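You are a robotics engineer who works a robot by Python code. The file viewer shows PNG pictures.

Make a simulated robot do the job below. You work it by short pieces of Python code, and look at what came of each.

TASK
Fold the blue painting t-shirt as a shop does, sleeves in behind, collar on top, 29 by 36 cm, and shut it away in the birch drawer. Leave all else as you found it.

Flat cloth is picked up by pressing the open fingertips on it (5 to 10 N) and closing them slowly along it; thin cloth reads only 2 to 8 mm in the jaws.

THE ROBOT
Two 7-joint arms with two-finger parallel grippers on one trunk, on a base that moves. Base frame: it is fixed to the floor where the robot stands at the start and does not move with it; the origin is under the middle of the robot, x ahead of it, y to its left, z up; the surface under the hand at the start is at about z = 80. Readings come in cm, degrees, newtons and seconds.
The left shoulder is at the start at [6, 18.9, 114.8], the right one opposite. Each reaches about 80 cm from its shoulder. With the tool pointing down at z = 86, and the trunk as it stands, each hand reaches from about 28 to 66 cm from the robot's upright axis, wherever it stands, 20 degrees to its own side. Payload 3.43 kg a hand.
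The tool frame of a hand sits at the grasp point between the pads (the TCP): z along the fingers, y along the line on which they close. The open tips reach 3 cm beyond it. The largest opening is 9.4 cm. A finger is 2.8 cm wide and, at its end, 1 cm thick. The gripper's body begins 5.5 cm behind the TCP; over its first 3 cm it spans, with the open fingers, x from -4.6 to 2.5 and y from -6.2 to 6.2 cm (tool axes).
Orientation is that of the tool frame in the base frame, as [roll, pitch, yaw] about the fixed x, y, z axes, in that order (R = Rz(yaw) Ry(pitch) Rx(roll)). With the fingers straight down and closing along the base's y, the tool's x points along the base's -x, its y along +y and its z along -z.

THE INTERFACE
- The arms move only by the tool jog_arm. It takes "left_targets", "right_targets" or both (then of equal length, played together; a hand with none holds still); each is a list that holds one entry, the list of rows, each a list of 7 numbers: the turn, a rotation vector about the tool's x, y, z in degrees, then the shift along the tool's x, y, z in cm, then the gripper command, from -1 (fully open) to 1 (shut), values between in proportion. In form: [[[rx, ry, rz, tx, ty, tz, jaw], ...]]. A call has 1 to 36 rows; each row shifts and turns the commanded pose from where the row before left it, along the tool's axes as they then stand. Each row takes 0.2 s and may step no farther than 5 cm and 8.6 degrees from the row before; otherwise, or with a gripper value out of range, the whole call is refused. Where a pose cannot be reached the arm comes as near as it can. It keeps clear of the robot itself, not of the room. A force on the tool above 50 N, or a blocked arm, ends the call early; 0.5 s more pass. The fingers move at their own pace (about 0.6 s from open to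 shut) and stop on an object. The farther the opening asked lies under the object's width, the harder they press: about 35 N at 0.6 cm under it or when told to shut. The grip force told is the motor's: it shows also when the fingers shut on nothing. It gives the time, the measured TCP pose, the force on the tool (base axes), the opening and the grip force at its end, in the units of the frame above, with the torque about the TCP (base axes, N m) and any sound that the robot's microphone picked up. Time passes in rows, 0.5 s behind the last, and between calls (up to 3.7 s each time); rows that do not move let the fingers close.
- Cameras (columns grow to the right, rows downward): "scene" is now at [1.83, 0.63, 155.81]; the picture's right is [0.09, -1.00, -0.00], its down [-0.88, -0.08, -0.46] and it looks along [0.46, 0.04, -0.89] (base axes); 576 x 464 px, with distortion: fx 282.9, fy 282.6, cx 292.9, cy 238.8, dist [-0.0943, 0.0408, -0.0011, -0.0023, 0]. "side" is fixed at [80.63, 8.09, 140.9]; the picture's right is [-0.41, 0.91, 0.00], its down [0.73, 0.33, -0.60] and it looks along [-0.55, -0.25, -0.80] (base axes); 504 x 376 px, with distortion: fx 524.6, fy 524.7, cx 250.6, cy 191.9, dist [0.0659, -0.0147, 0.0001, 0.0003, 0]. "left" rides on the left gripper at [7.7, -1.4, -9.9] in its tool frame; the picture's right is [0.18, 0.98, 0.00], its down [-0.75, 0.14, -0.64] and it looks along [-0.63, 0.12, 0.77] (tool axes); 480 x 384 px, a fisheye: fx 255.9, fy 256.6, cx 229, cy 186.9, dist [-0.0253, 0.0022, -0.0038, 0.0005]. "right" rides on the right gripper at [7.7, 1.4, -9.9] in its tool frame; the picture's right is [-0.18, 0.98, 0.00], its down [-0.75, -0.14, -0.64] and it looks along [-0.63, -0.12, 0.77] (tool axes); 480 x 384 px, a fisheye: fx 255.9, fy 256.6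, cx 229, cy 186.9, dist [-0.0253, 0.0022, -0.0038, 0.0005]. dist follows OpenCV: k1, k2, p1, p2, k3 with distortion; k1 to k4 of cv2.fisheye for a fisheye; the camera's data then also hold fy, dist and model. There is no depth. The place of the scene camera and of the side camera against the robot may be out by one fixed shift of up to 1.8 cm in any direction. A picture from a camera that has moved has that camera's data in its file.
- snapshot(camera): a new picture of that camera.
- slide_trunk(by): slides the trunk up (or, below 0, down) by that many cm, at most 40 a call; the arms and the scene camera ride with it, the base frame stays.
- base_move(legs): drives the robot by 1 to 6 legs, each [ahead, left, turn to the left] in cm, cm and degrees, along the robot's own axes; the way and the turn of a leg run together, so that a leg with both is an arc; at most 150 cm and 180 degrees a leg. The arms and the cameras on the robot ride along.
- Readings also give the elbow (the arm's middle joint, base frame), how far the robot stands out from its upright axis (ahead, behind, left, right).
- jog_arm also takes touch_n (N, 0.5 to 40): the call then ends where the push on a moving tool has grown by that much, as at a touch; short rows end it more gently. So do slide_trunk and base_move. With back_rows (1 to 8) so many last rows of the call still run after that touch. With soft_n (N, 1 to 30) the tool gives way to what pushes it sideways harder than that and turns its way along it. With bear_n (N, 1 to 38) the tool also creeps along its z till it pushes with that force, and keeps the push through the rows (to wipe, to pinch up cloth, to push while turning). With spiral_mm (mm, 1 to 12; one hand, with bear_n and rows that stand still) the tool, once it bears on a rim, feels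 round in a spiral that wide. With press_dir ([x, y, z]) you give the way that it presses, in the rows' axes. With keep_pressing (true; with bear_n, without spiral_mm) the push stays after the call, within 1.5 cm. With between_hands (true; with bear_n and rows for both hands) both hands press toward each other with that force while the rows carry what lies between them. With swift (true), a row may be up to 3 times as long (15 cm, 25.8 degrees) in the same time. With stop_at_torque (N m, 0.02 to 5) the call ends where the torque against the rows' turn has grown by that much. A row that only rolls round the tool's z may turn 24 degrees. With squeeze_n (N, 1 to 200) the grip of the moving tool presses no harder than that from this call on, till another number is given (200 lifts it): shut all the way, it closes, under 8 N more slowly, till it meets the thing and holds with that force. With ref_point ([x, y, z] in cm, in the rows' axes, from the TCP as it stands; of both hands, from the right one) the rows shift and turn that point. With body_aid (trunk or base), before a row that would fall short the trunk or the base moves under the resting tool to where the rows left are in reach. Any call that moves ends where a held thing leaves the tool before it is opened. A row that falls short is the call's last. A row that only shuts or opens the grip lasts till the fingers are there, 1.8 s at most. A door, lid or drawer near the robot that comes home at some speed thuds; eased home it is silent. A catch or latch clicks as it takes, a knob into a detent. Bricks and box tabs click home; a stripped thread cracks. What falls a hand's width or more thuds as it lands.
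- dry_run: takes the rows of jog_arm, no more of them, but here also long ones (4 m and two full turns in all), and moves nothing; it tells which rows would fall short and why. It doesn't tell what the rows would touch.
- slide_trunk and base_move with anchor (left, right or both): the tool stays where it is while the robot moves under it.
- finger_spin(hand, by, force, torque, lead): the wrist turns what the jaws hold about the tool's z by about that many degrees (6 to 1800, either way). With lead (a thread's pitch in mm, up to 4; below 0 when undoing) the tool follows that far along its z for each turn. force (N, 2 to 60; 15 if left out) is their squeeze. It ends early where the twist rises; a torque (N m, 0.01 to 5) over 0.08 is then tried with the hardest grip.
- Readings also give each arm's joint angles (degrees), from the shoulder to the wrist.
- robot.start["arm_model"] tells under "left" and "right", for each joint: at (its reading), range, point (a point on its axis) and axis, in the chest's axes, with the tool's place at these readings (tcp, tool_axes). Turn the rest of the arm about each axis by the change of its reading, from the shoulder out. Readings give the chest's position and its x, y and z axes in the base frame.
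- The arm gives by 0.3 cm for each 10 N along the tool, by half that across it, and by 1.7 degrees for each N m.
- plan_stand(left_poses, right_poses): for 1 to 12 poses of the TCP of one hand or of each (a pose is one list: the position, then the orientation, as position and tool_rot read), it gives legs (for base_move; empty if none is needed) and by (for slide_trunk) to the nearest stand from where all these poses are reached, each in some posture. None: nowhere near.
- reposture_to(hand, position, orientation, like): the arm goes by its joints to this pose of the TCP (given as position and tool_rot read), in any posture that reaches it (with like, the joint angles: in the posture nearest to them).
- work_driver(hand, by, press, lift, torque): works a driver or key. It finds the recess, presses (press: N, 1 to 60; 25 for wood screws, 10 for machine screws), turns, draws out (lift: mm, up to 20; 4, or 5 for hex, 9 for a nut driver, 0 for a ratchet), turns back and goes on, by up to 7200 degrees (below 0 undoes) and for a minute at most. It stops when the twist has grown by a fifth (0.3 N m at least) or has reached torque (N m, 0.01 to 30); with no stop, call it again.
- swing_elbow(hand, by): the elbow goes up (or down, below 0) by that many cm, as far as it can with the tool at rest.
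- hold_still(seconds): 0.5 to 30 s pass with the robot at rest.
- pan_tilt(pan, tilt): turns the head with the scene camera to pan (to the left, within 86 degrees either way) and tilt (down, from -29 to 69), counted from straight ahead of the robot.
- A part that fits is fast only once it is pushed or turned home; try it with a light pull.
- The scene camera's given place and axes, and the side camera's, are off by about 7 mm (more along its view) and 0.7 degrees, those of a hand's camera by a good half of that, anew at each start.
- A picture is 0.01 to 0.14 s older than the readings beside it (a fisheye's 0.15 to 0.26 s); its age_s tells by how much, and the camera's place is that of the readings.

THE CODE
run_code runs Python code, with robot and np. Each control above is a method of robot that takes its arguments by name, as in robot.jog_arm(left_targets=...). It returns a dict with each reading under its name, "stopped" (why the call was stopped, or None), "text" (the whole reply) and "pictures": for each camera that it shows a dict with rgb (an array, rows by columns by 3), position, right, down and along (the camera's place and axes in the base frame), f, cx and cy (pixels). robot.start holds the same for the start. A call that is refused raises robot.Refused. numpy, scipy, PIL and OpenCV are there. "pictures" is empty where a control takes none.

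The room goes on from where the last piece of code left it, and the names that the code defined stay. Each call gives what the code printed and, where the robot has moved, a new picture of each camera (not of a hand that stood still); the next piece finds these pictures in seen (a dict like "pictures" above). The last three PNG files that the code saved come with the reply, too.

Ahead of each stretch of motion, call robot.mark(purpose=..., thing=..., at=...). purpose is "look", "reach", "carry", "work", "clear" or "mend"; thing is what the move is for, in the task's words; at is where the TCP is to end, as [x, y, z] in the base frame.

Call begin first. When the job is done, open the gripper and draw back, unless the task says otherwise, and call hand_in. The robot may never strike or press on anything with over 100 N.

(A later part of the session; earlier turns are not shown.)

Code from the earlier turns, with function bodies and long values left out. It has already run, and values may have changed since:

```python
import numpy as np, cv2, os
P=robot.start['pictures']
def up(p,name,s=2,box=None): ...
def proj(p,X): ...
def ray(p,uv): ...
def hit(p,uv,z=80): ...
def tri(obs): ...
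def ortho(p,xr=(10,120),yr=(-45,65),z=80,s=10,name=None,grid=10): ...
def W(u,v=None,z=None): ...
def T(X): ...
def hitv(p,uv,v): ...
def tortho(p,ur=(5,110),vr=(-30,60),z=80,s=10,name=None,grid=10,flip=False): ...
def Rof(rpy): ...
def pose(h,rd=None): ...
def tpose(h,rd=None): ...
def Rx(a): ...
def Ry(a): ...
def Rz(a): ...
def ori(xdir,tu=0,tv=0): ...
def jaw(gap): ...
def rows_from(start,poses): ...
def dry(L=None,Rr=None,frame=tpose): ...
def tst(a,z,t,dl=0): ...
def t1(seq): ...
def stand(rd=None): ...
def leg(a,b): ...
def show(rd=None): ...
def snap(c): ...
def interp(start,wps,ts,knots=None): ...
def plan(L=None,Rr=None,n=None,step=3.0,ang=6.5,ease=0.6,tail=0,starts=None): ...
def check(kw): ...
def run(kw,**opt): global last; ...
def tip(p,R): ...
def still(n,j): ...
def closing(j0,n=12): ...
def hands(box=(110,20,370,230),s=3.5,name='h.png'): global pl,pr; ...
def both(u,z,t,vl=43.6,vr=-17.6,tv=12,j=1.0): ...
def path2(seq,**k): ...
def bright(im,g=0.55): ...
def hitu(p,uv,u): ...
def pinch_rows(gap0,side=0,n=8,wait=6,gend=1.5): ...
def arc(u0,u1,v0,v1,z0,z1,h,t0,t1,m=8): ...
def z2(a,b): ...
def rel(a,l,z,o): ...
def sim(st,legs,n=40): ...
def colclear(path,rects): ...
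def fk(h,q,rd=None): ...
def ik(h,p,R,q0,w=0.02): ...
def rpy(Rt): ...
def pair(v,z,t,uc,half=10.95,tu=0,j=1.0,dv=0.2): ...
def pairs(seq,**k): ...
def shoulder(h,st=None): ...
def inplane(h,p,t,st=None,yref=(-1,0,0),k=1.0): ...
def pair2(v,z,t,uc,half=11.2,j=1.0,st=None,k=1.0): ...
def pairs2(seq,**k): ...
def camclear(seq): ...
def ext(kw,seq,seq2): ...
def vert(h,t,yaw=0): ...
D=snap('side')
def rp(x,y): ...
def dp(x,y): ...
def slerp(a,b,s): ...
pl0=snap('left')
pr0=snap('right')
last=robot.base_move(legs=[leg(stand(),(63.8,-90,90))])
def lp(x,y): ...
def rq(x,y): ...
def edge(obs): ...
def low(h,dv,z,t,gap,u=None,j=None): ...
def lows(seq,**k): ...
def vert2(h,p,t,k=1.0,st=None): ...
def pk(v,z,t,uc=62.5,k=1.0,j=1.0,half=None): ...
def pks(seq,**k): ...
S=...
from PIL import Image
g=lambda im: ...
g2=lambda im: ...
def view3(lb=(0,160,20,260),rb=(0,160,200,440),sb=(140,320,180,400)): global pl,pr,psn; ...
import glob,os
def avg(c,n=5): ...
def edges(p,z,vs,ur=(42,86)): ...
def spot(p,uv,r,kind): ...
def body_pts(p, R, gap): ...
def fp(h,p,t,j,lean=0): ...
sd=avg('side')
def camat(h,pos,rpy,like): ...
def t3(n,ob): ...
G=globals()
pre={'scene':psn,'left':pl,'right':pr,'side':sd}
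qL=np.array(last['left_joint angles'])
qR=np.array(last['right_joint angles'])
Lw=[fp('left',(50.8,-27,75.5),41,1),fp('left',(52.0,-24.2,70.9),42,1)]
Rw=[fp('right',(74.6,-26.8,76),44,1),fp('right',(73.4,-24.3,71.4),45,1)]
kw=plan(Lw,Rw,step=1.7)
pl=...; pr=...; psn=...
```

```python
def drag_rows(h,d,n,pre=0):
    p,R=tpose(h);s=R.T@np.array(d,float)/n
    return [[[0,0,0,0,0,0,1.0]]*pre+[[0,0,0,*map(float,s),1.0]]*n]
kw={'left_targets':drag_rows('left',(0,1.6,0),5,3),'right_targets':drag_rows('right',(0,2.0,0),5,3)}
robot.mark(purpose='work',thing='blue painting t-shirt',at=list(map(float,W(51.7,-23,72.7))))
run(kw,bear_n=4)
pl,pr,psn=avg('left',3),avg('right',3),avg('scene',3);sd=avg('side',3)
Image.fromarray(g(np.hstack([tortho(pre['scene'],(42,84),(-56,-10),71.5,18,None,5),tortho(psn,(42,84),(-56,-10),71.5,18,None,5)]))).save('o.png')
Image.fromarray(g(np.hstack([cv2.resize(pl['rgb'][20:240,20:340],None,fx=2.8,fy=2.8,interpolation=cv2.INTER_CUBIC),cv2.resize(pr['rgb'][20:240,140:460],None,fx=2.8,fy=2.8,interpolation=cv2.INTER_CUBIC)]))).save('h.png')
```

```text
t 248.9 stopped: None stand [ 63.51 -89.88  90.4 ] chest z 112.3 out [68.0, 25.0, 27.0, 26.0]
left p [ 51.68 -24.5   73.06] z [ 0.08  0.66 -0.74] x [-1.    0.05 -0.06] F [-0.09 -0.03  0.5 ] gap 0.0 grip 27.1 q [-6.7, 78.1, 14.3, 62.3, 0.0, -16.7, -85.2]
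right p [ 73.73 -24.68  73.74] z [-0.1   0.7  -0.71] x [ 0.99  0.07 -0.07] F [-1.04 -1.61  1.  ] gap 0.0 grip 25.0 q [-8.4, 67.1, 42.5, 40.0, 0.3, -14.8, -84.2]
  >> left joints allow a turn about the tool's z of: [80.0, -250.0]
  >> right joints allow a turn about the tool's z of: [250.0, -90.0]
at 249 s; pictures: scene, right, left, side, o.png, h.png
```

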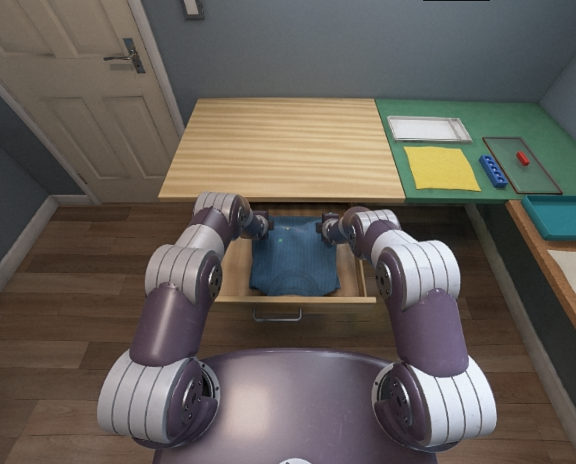

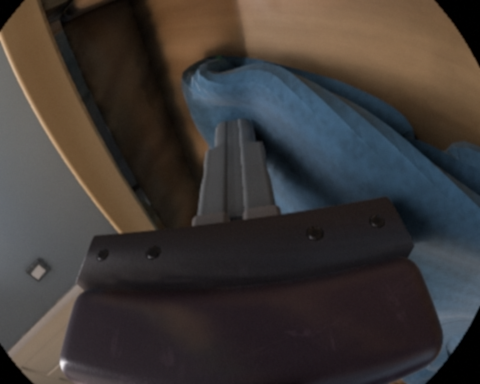

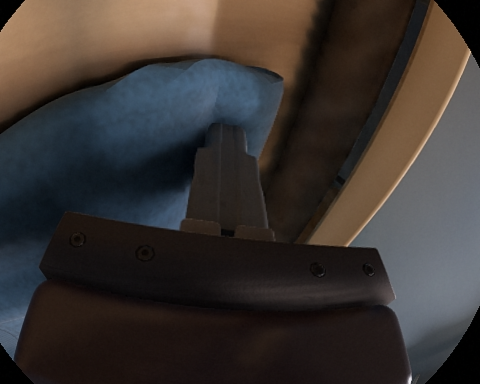

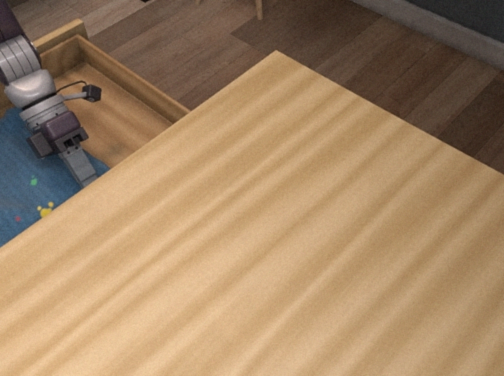

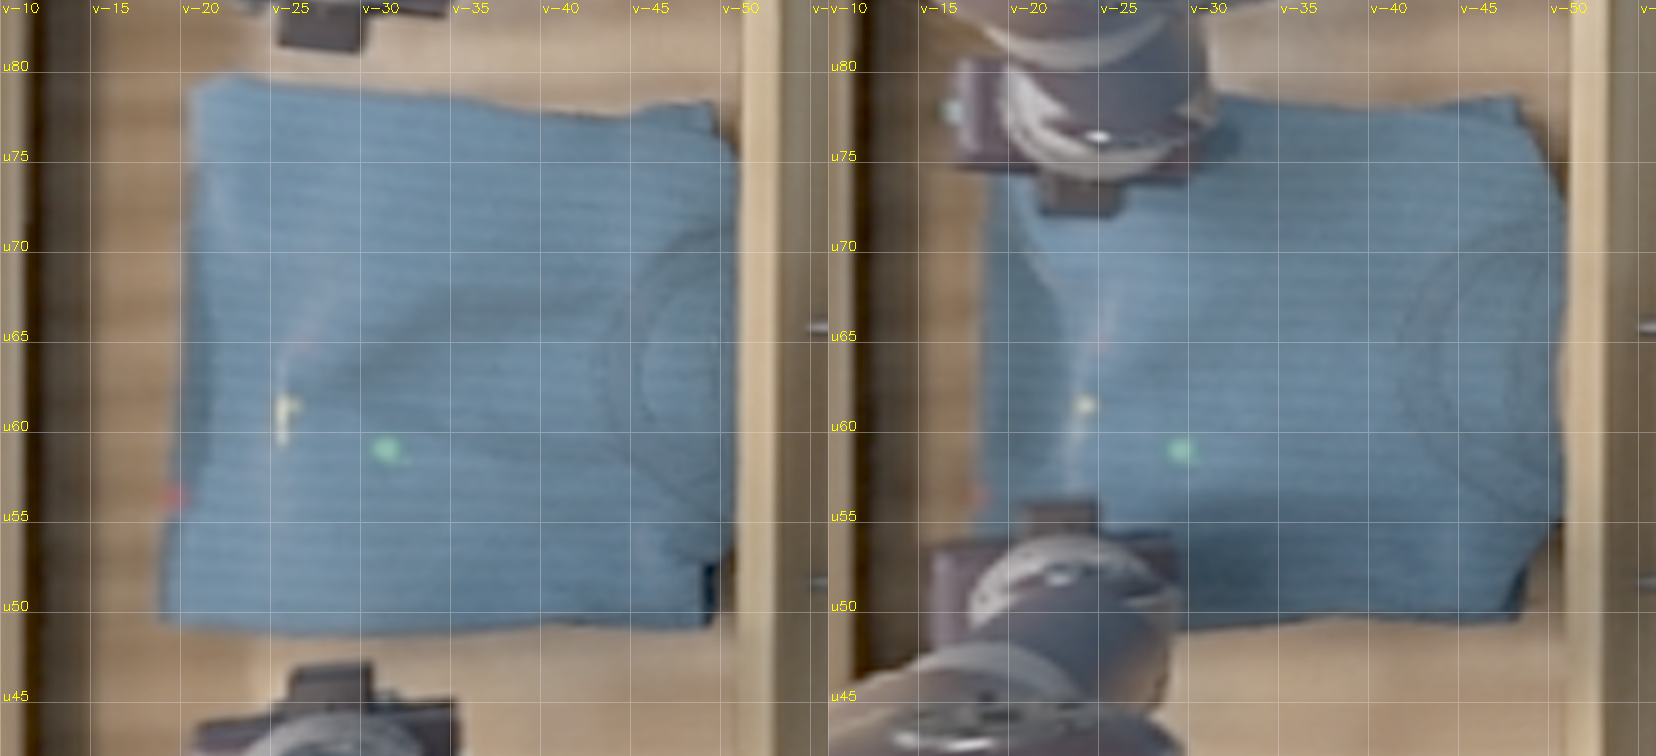

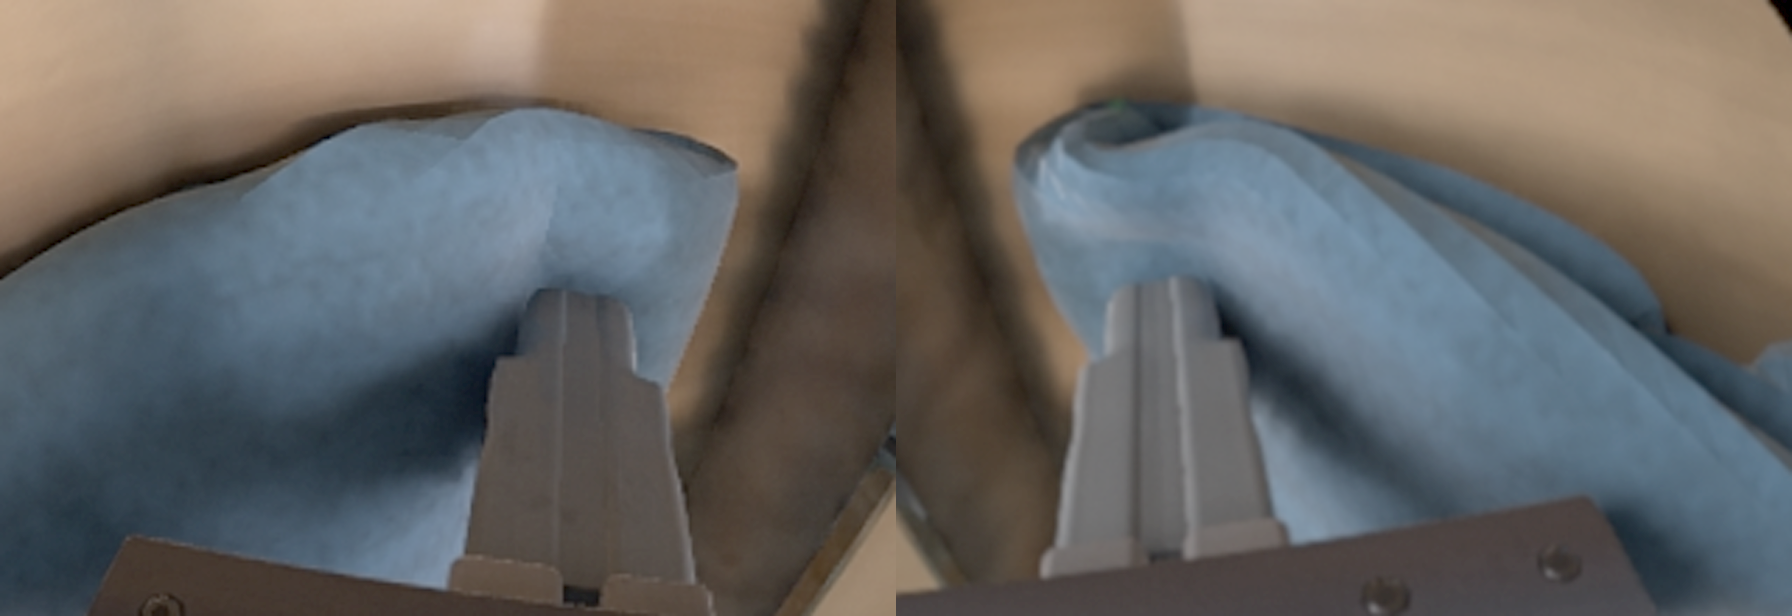

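```python
g3=lambda im:np.clip(255*(im/130.)**0.55,0,255).astype(np.uint8)
Image.fromarray(g3(np.hstack([cv2.resize(pl['rgb'][0:240,240:470],None,fx=3.6,fy=3.6,interpolation=cv2.INTER_CUBIC),cv2.resize(pr['rgb'][0:240,10:240],None,fx=3.6,fy=3.6,interpolation=cv2.INTER_CUBIC)]))).save('h.png')
Image.fromarray(g3(np.vstack([cv2.resize(pr['rgb'][40:220,170:480],None,fx=4.5,fy=4.5,interpolation=cv2.INTER_CUBIC),cv2.resize(pre['right']['rgb'][80:220,170:480],None,fx=4.5,fy=4.5,interpolation=cv2.INTER_CUBIC)]))).save('h0.png')
Image.fromarray(g3(np.vstack([np.hstack([tortho(c,(36,60),(-30,0),69,18,None,2) for c in(pl,pre['left'])]),np.hstack([tortho(c,(66,90),(-30,0),69.3,18,None,2) for c in(pr,pre['right'])])]))).save('o.png')
```

```text
at 249 s; pictures: h.png, h0.png, o.png
```

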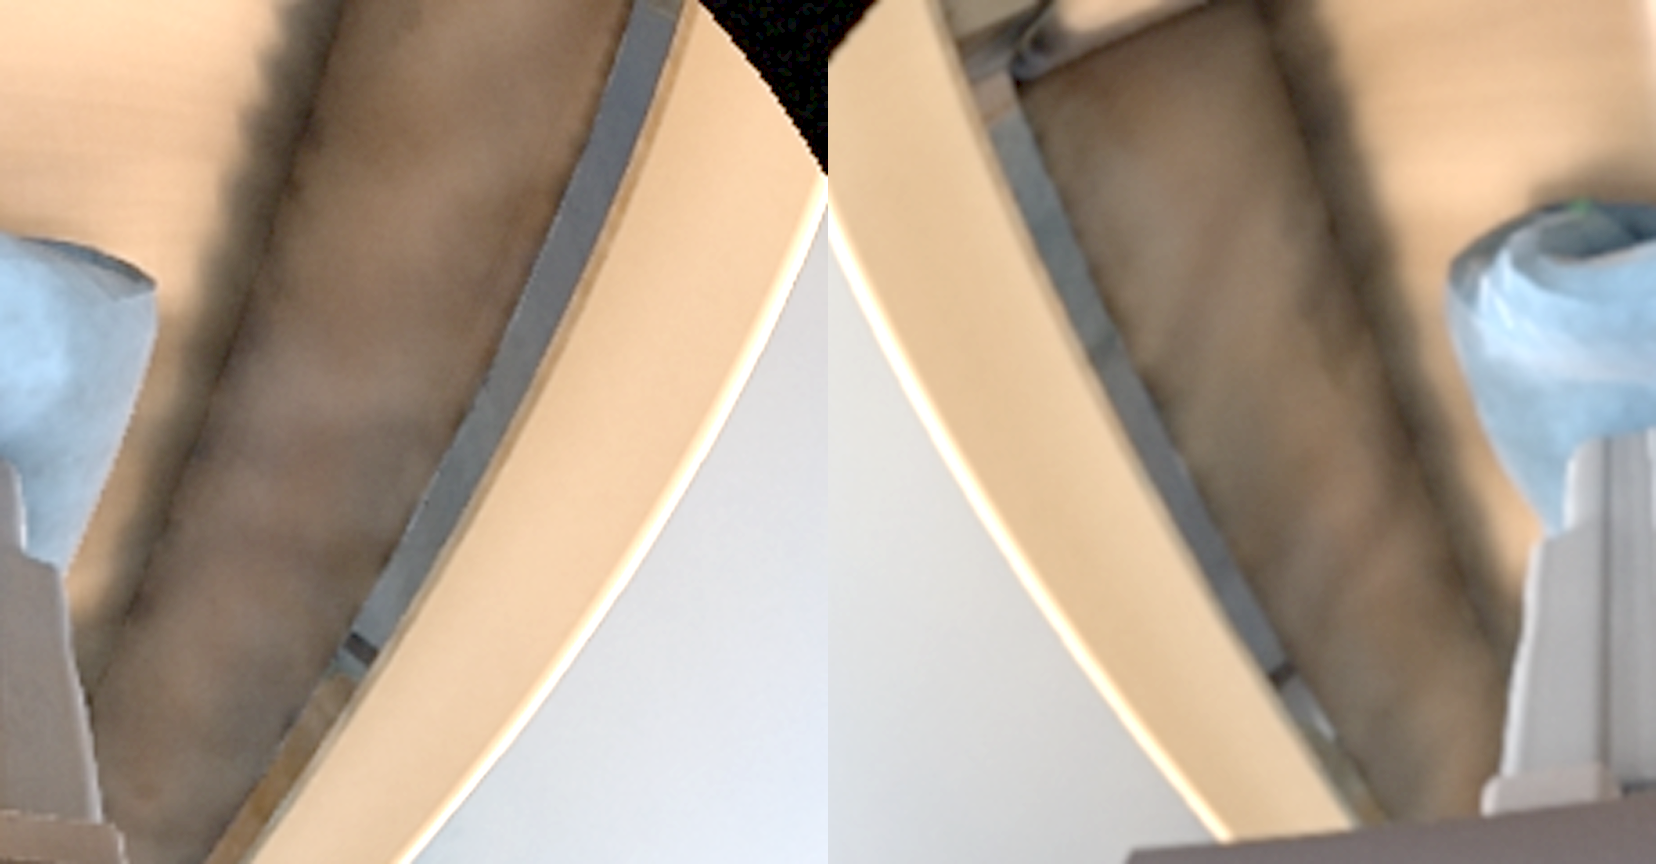

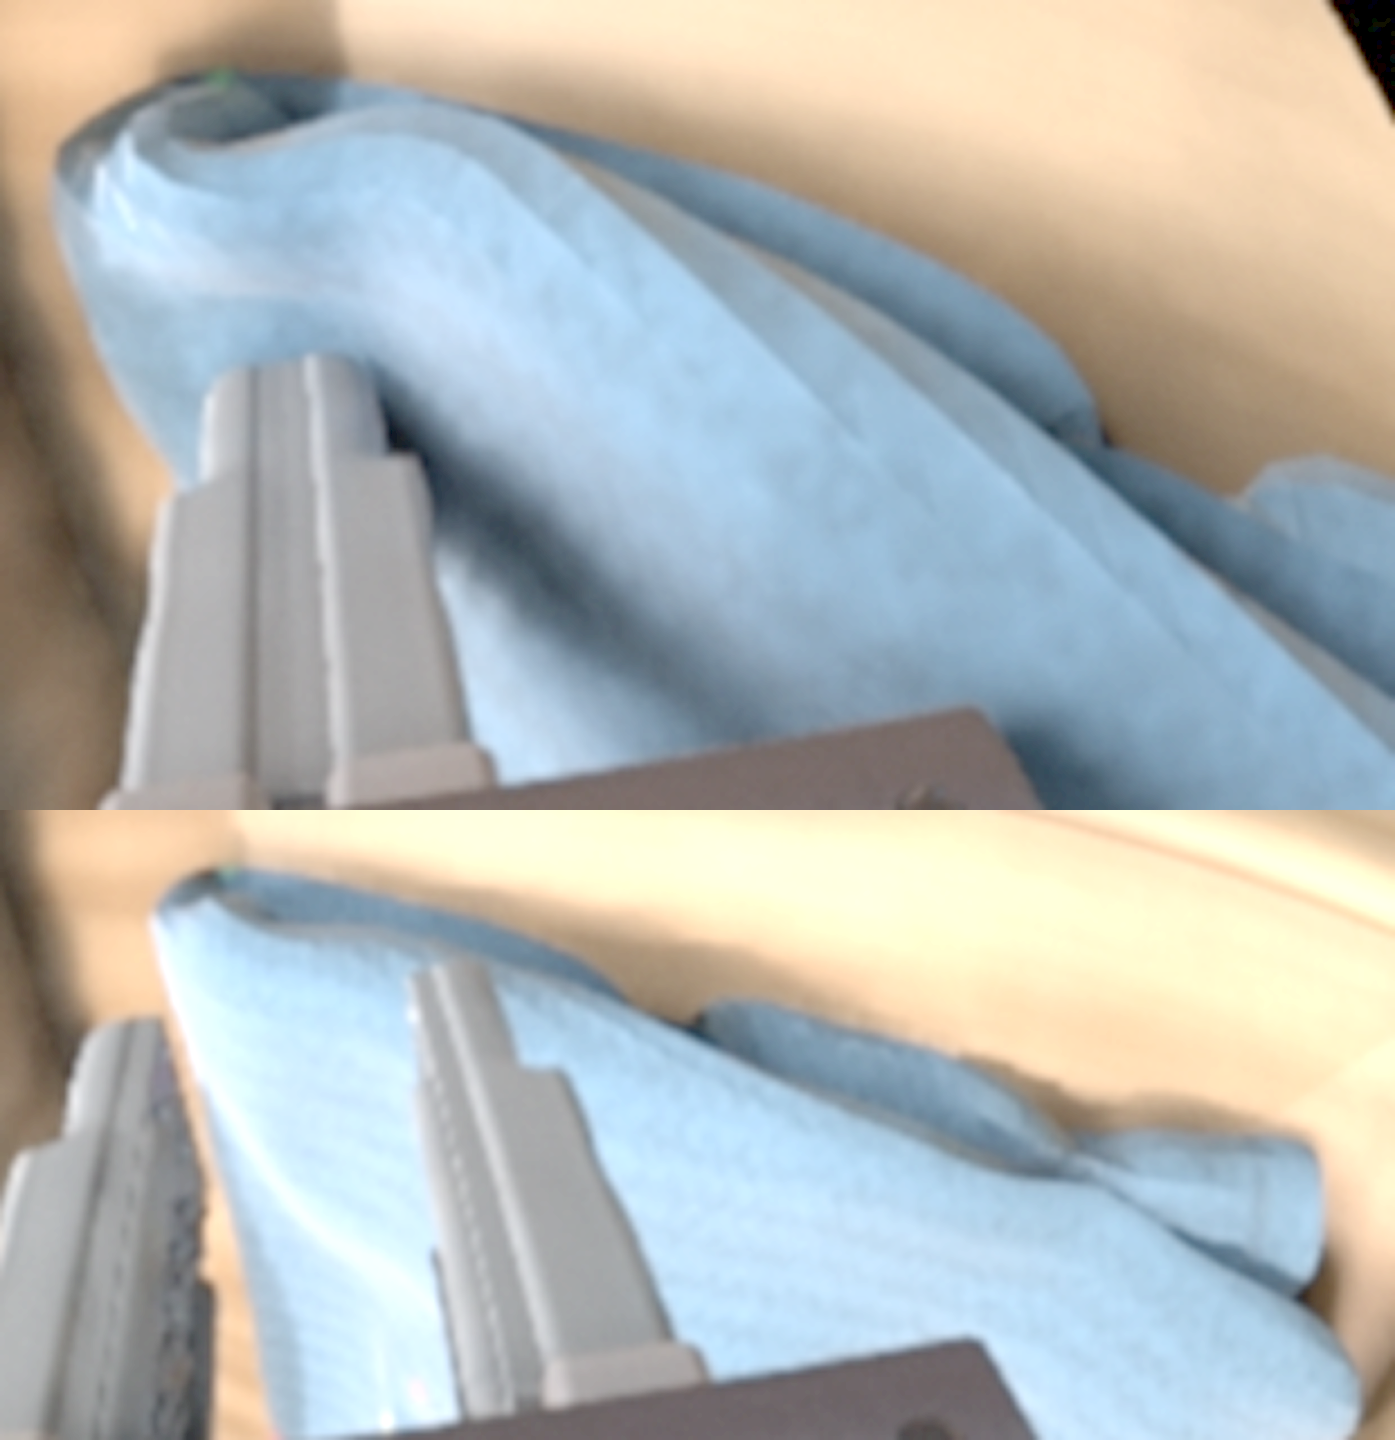

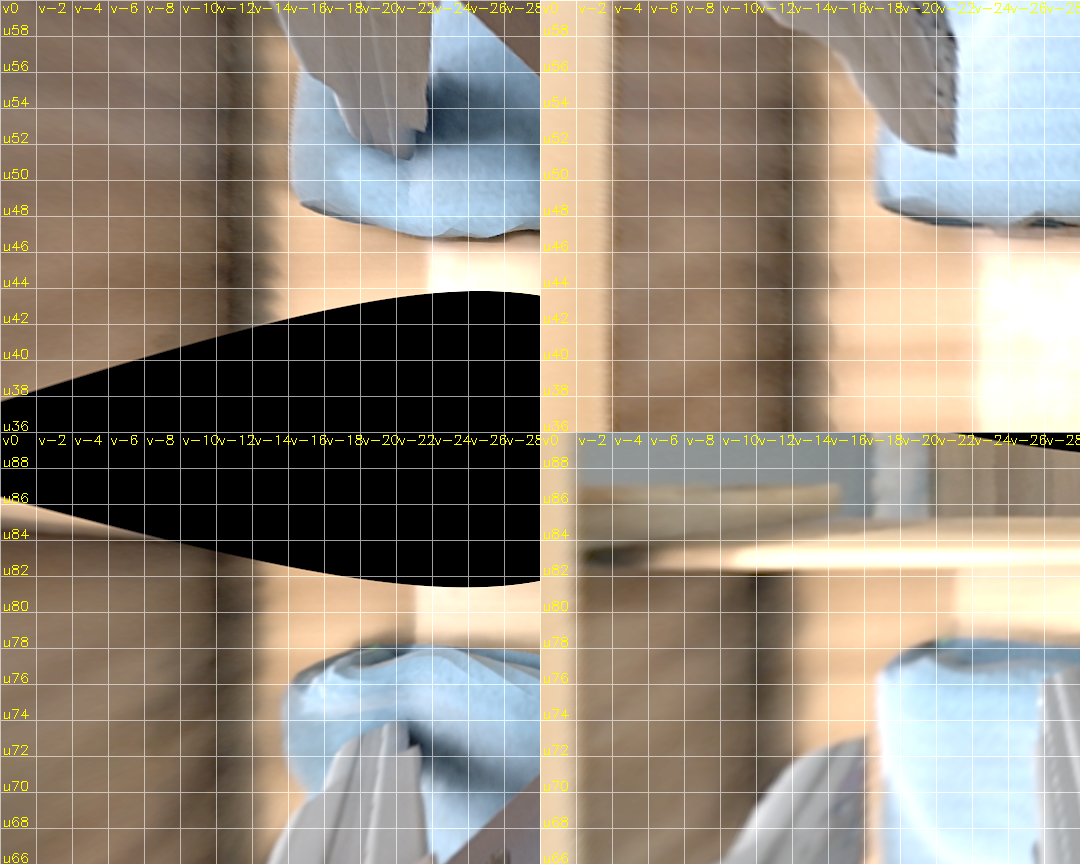

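```python
kw={'left_targets':drag_rows('left',(0,2.7,0),7,4),'right_targets':drag_rows('right',(0,3.1,0),7,4)}
if check(kw):
    run(kw,bear_n=6)
    p1=psn
    pl,pr,psn=avg('left',3),avg('right',3),avg('scene',4);sd=avg('side',3)
    Image.fromarray(g(np.hstack([tortho(p1,(42,84),(-56,-10),71.5,18,None,5),tortho(psn,(42,84),(-56,-10),71.5,18,None,5)]))).save('o.png')
    Image.fromarray(g(np.hstack([cv2.resize(pl['rgb'][20:240,20:340],None,fx=2.8,fy=2.8,interpolation=cv2.INTER_CUBIC),cv2.resize(pr['rgb'][20:240,160:480],None,fx=2.8,fy=2.8,interpolation=cv2.INTER_CUBIC)]))).save('h.png')
```

```text
left_targets 11 max ang 0.0 step 0.4
right_targets 11 max ang 0.0 step 0.4
every row is in reach
t 251.8 stopped: None stand [ 63.51 -89.88  90.4 ] chest z 112.3 out [71.0, 25.0, 27.0, 26.0]
left p [ 51.68 -21.61  72.91] z [ 0.08  0.66 -0.74] x [-1.    0.05 -0.06] F [-0.22 -0.28  1.1 ] gap 0.0 grip 27.4 q [-6.4, 84.4, 9.5, 53.6, -1.6, -9.6, -83.9]
right p [ 73.78 -21.85  73.9 ] z [-0.1   0.7  -0.71] x [ 0.99  0.07 -0.07] F [-1.08 -1.52  1.1 ] gap 0.0 grip 24.7 q [-7.8, 73.7, 35.4, 34.5, -2.2, -8.9, -82.1]
  >> left joints allow a turn about the tool's z of: [90.0, -250.0]
  >> right joints allow a turn about the tool's z of: [250.0, -250.0]
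at 253 s; pictures: scene, right, left, side, o.png, h.png
```

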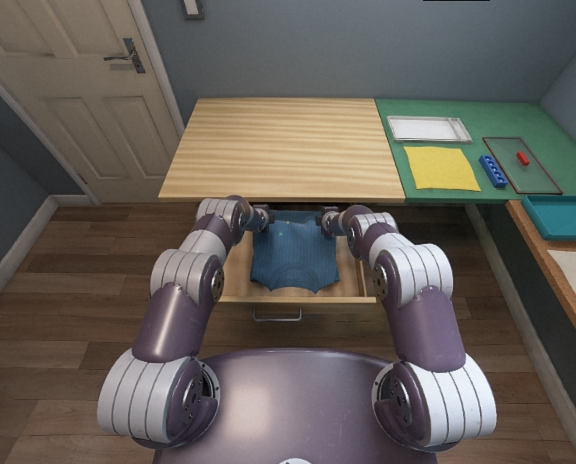

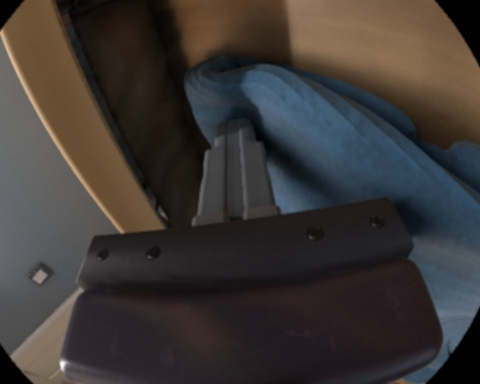

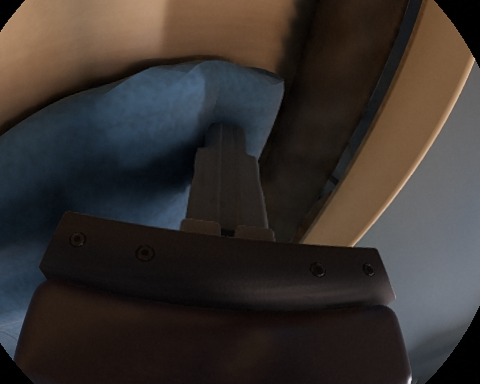

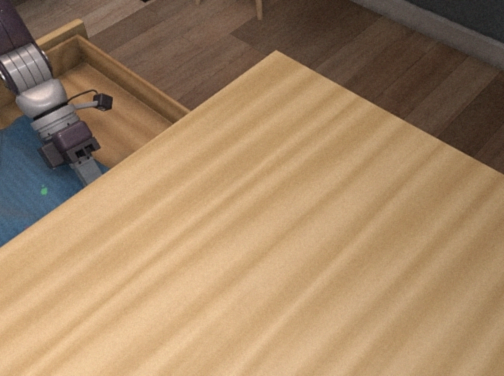

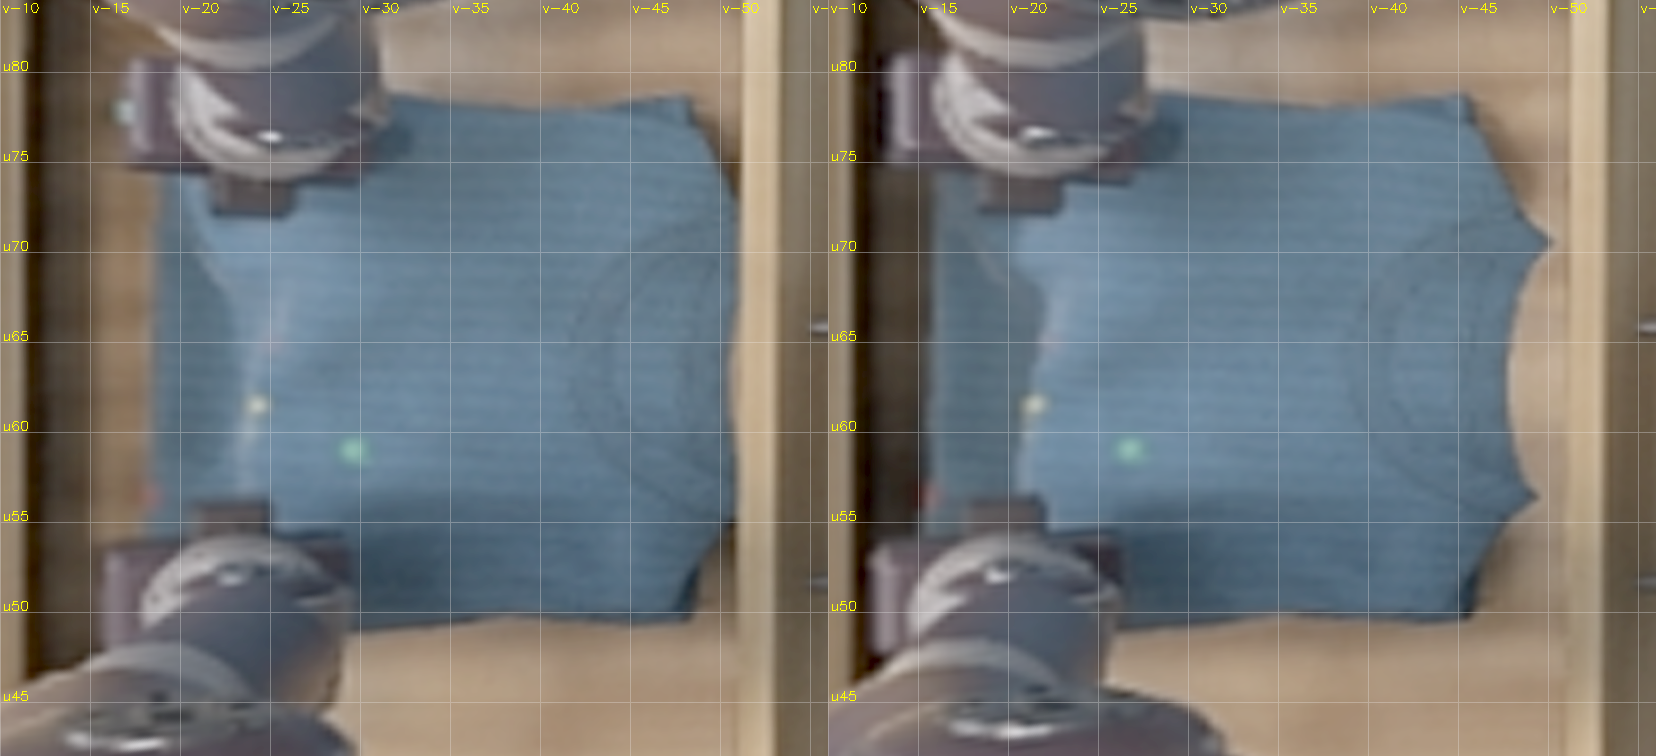

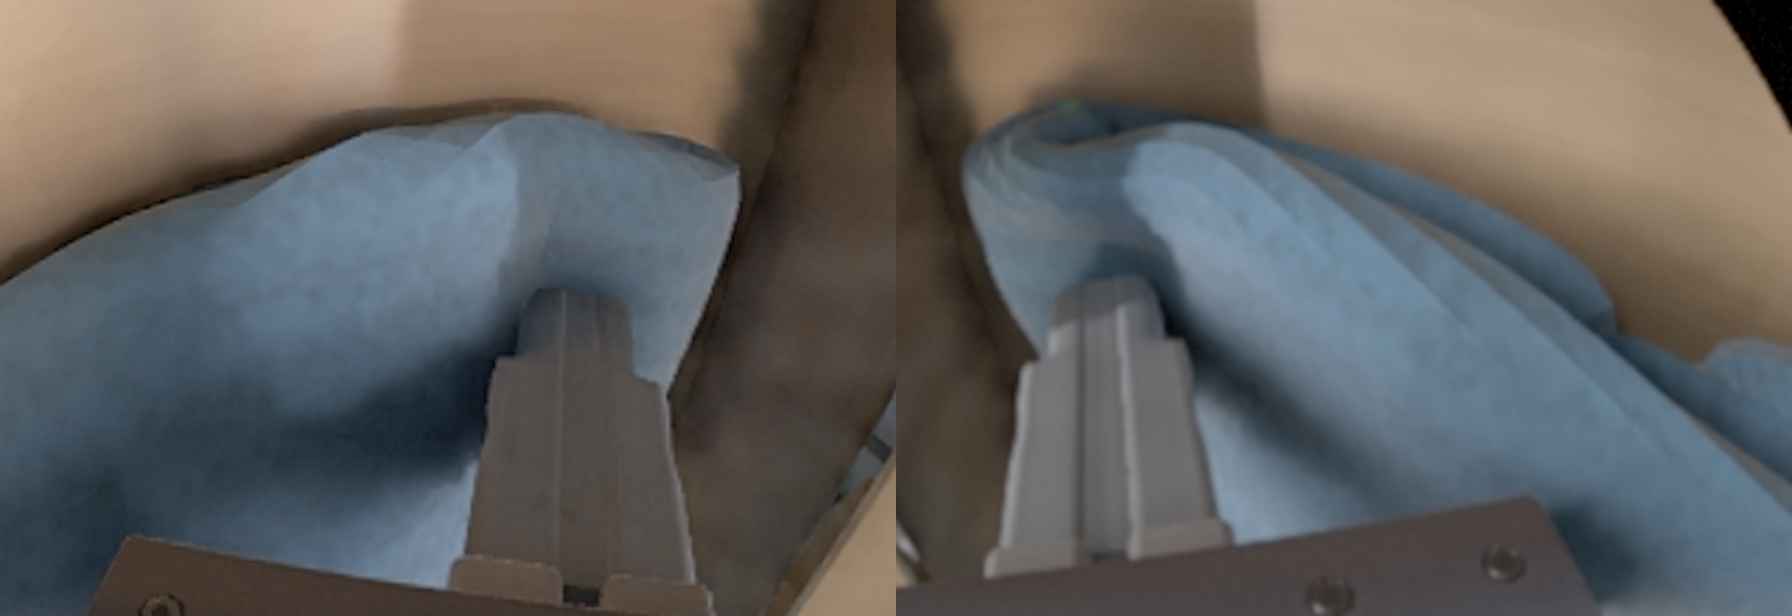

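```python
qL=np.array(last['left_joint angles']);qR=np.array(last['right_joint angles'])
Lw=[fp('left',(52.5,-21.2,74),42,1),fp('left',(60,-23.3,74.8),43,1),fp('left',(66.8,-23.6,73.8),43,1),fp('left',(67.5,-23.3,71.0),43,1)]
Rw=[fp('right',(74.3,-23,76),42,1),fp('right',(77,-34,77.5),22,1),fp('right',(78,-41.5,76),2,1),fp('right',(78.2,-42.8,73.6),-4,1)]
for h,w,q in(('left',Lw,qL),('right',Rw+[fp('right',(78.2,-42.8,70),-4,1),fp('right',(78.2,-47.5,70),-4,1)],qR)):
    for p,R,j in w:
        q,e=ik(h,p,R,q);B,F,C=body_pts(p+3*R[:,2],R,0)
        print(h,R[:,2].round(2),q.round(0),round(e,2),'low',B[:,2].min().round(1),'v',B[:,1].min().round(1),B[:,1].max().round(1),'u',B[:,0].min().round(1),B[:,0].max().round(1),'F',F[:,2].min().round(1),'cam',C.round(1))
kw=plan(Lw,Rw,step=2.2,ang=4.5)
if check(kw):
    robot.mark(purpose='reach',thing='blue painting t-shirt',at=list(map(float,W(*Rw[-1][0]))))
    run(kw)
    pl,pr,psn=avg('left',3),avg('right',4),avg('scene',3)
    Image.fromarray(g(np.hstack([tortho(psn,(42,84),(-56,-10),71.5,18,None,5),tortho(pr,(63,84),(-55,-30),70.3,36,None,1)]))).save('o.png')
    Image.fromarray(g(cv2.resize(pr['rgb'][20:260,20:440],None,fx=3.5,fy=3.5,interpolation=cv2.INTER_CUBIC))).save('h.png')
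```

```text
left [ 0.08  0.66 -0.74] [ -7.  75.  13.  63.  -0. -13. -84.] 0.0 low 76.0 v -33.7 -22.1 u 49.0 56.4 F 73.2 cam [ 43.7 -29.3  83.1]
left [ 0.17  0.66 -0.73] [-14.  72.  15.  66.  -0. -16. -79.] 0.0 low 76.5 v -36.0 -24.0 u 55.6 63.1 F 74.0 cam [ 50.2 -31.   83.3]
left [ 0.24  0.64 -0.73] [-20.  77.  12.  60.  -1. -13. -75.] 0.0 low 75.5 v -36.3 -24.0 u 61.7 69.3 F 72.9 cam [ 56.3 -30.7  81.9]
left [ 0.24  0.64 -0.73] [-21.  84.  10.  54.  -1. -11. -74.] 0.0 low 72.7 v -36.0 -23.7 u 62.3 69.9 F 70.1 cam [ 56.9 -30.3  79. ]
right [-0.09  0.66 -0.74] [ -8.  57.  43.  47.   0. -10. -84.] 0.0 low 78.0 v -35.5 -23.9 u 70.5 77.8 F 75.2 cam [ 83.1 -31.1  85.1]
right [-0.04  0.37 -0.93] [ -6.  39.  48.  66.  -0.   4. -84.] 0.0 low 83.0 v -44.1 -31.4 u 72.8 80.0 F 77.1 cam [ 85.2 -38.7  89.2]
right [-0.    0.03 -1.  ] [ -6.  41.  44.  68.   0.  24. -84.] 0.0 low 84.3 v -48.1 -35.6 u 73.4 80.5 F 76.0 cam [ 85.7 -41.9  88.9]
right [ 0.01 -0.07 -1.  ] [ -6.  48.  42.  64.   0.  31. -84.] 0.0 low 81.6 v -48.4 -35.8 u 73.5 80.6 F 73.5 cam [ 85.8 -41.9  86.5]
right [ 0.01 -0.07 -1.  ] [ -6.  54.  41.  60.   0.  29. -84.] 0.0 low 78.0 v -48.4 -35.8 u 73.5 80.6 F 69.9 cam [ 85.8 -41.9  82.9]
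right [ 0.01 -0.07 -1.  ] [ -7.  47.  48.  69.   0.  21. -83.] 0.0 low 78.0 v -53.1 -40.5 u 73.5 80.6 F 69.9 cam [ 85.8 -46.6  82.9]
left_targets 16 max ang 1.1 step 2.1
right_targets 16 max ang 4.8 step 2.6
every row is in reach
t 256.3 stopped: None stand [ 63.51 -89.88  90.4 ] chest z 112.45 out [68.0, 25.0, 27.0, 26.0]
left p [ 66.79 -25.25  73.3 ] z [ 0.24  0.64 -0.73] x [-0.97  0.16 -0.18] F [-0.19  0.25  0.4 ] gap 0.0 grip 27.3 q [-20.7, 83.7, 10.4, 54.3, 0.0, -11.8, -74.5]
right p [ 78.29 -42.6   76.63] z [ 0.   -0.07 -1.  ] x [1. 0. 0.] F [-0.19 -0.38 -0.1 ] gap 0.0 grip 25.1 q [-5.7, 45.5, 46.3, 60.6, 0.5, 31.2, -84.8]
  >> left joints allow a turn about the tool's z of: [100.0, -240.0]
  >> right joints allow a turn about the tool's z of: [250.0, -80.0]
at 256 s; pictures: scene, right, left, side, o.png, h.png
```

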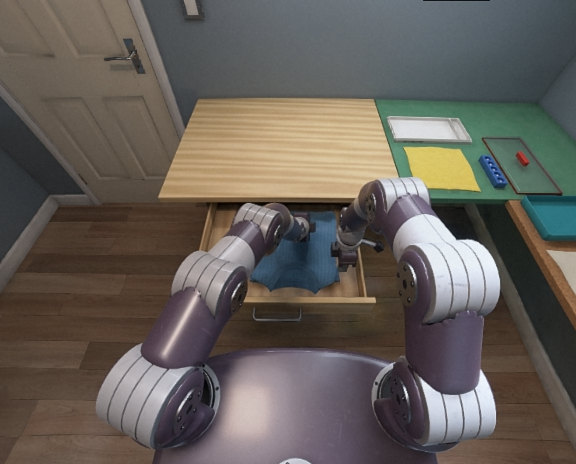

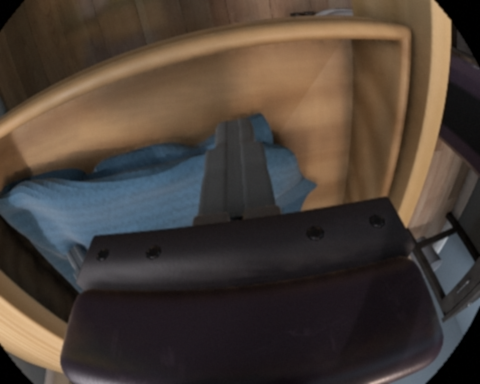

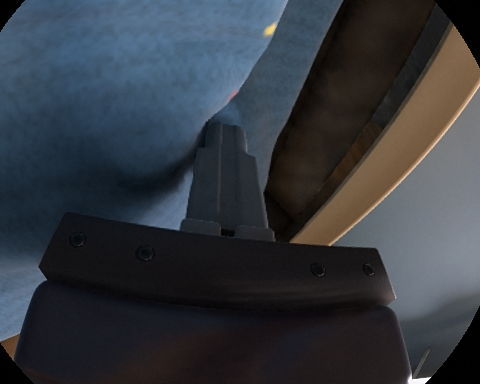

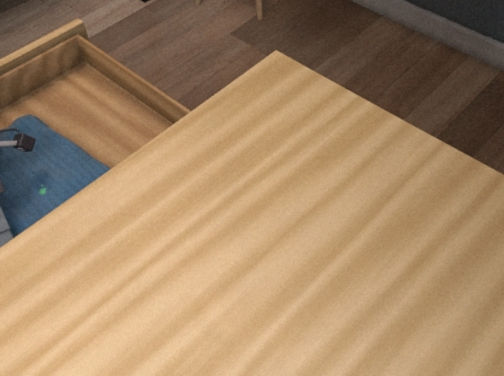

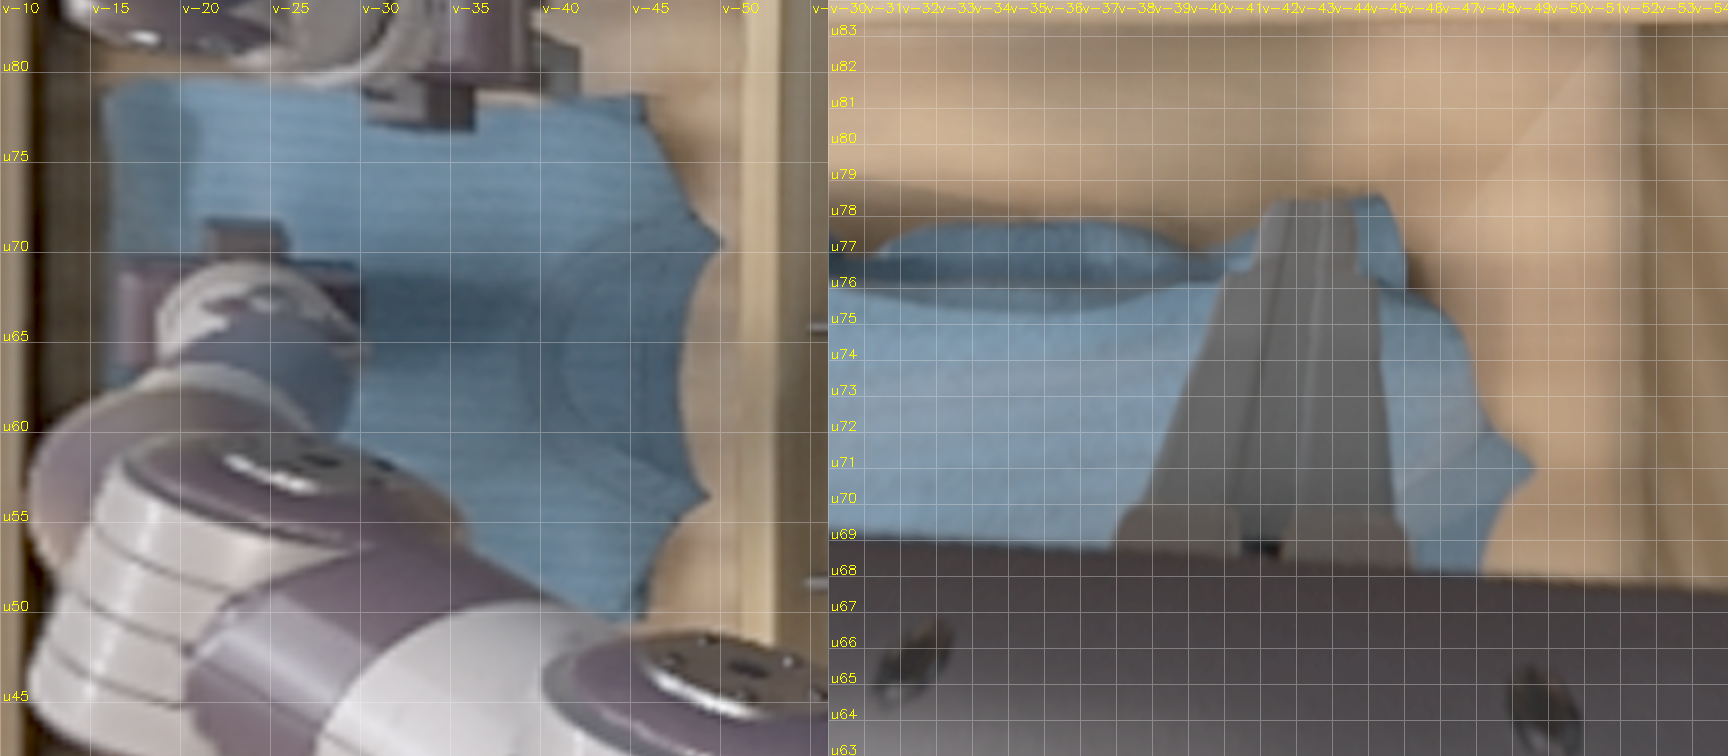

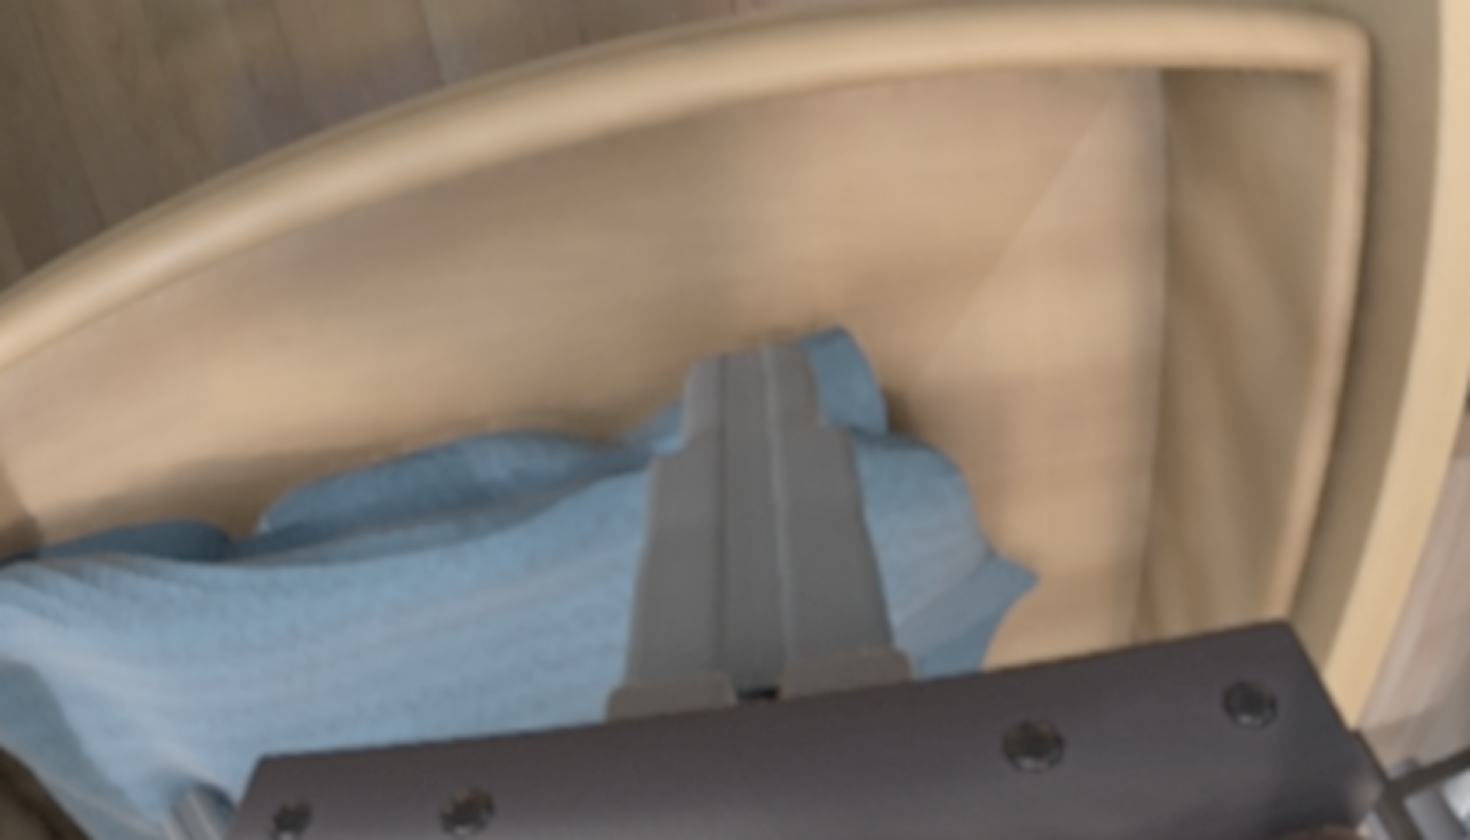

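```python
kw=plan(None,[fp('right',(78.25,-43.3,70.2),-4,1)],n=4)
run(kw)
kw={'left_targets':drag_rows('left',(0,0,0),6,4),'right_targets':drag_rows('right',(0,-2.4,0),6,4)}
robot.mark(purpose='work',thing='blue painting t-shirt',at=list(map(float,W(78.2,-48,72.8))))
run(kw,bear_n=5)
p1=psn
pl,pr,psn=avg('left',3),avg('right',4),avg('scene',3)
Image.fromarray(g(np.hstack([tortho(p1,(42,84),(-56,-10),71.5,18,None,5),tortho(psn,(42,84),(-56,-10),71.5,18,None,5)]))).save('o.png')
Image.fromarray(g(cv2.resize(pr['rgb'][20:260,0:420],None,fx=3.5,fy=3.5,interpolation=cv2.INTER_CUBIC))).save('h.png')
```

```text
t 257.5 stopped: None stand [ 63.51 -89.88  90.4 ] chest z 112.45 out [68.0, 25.0, 27.0, 26.0]
left p [ 66.83 -25.26  73.29] z [ 0.24  0.64 -0.73] x [-0.97  0.16 -0.18] F [-0.22  0.35  0.4 ] gap 0.0 grip 27.3 q [-20.7, 83.7, 10.5, 54.3, 0.2, -11.9, -74.6]
right p [ 78.22 -43.04  73.09] z [ 0.01 -0.07 -1.  ] x [ 1.   -0.    0.01] F [-0.54 -0.28  0.1 ] gap 0.0 grip 25.1 q [-6.1, 51.8, 46.0, 57.1, -0.2, 29.1, -83.5]
  >> right joints allow a turn about the tool's z of: [250.0, -80.0]
t 260.2 stopped: None stand [ 63.51 -89.88  90.4 ] chest z 112.45 out [68.0, 25.0, 27.0, 26.0]
left p [ 67.07 -24.67  72.58] z [ 0.24  0.64 -0.73] x [-0.97  0.16 -0.18] F [-0.47 -0.79  1.8 ] gap 0.0 grip 27.4 q [-20.7, 86.9, 8.8, 50.7, 0.2, -9.9, -74.7]
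right p [ 78.16 -45.38  72.46] z [ 0.01 -0.07 -1.  ] x [ 1.   -0.    0.01] F [-0.7   1.14  2.8 ] gap 0.0 grip 24.8 q [-6.4, 49.0, 49.5, 60.8, -0.1, 24.4, -83.3]
  >> left joints allow a turn about the tool's z of: [100.0, -240.0]
  >> right joints allow a turn about the tool's z of: [250.0, -90.0]
at 265 s; pictures: scene, right, left, side, o.png, h.png
```

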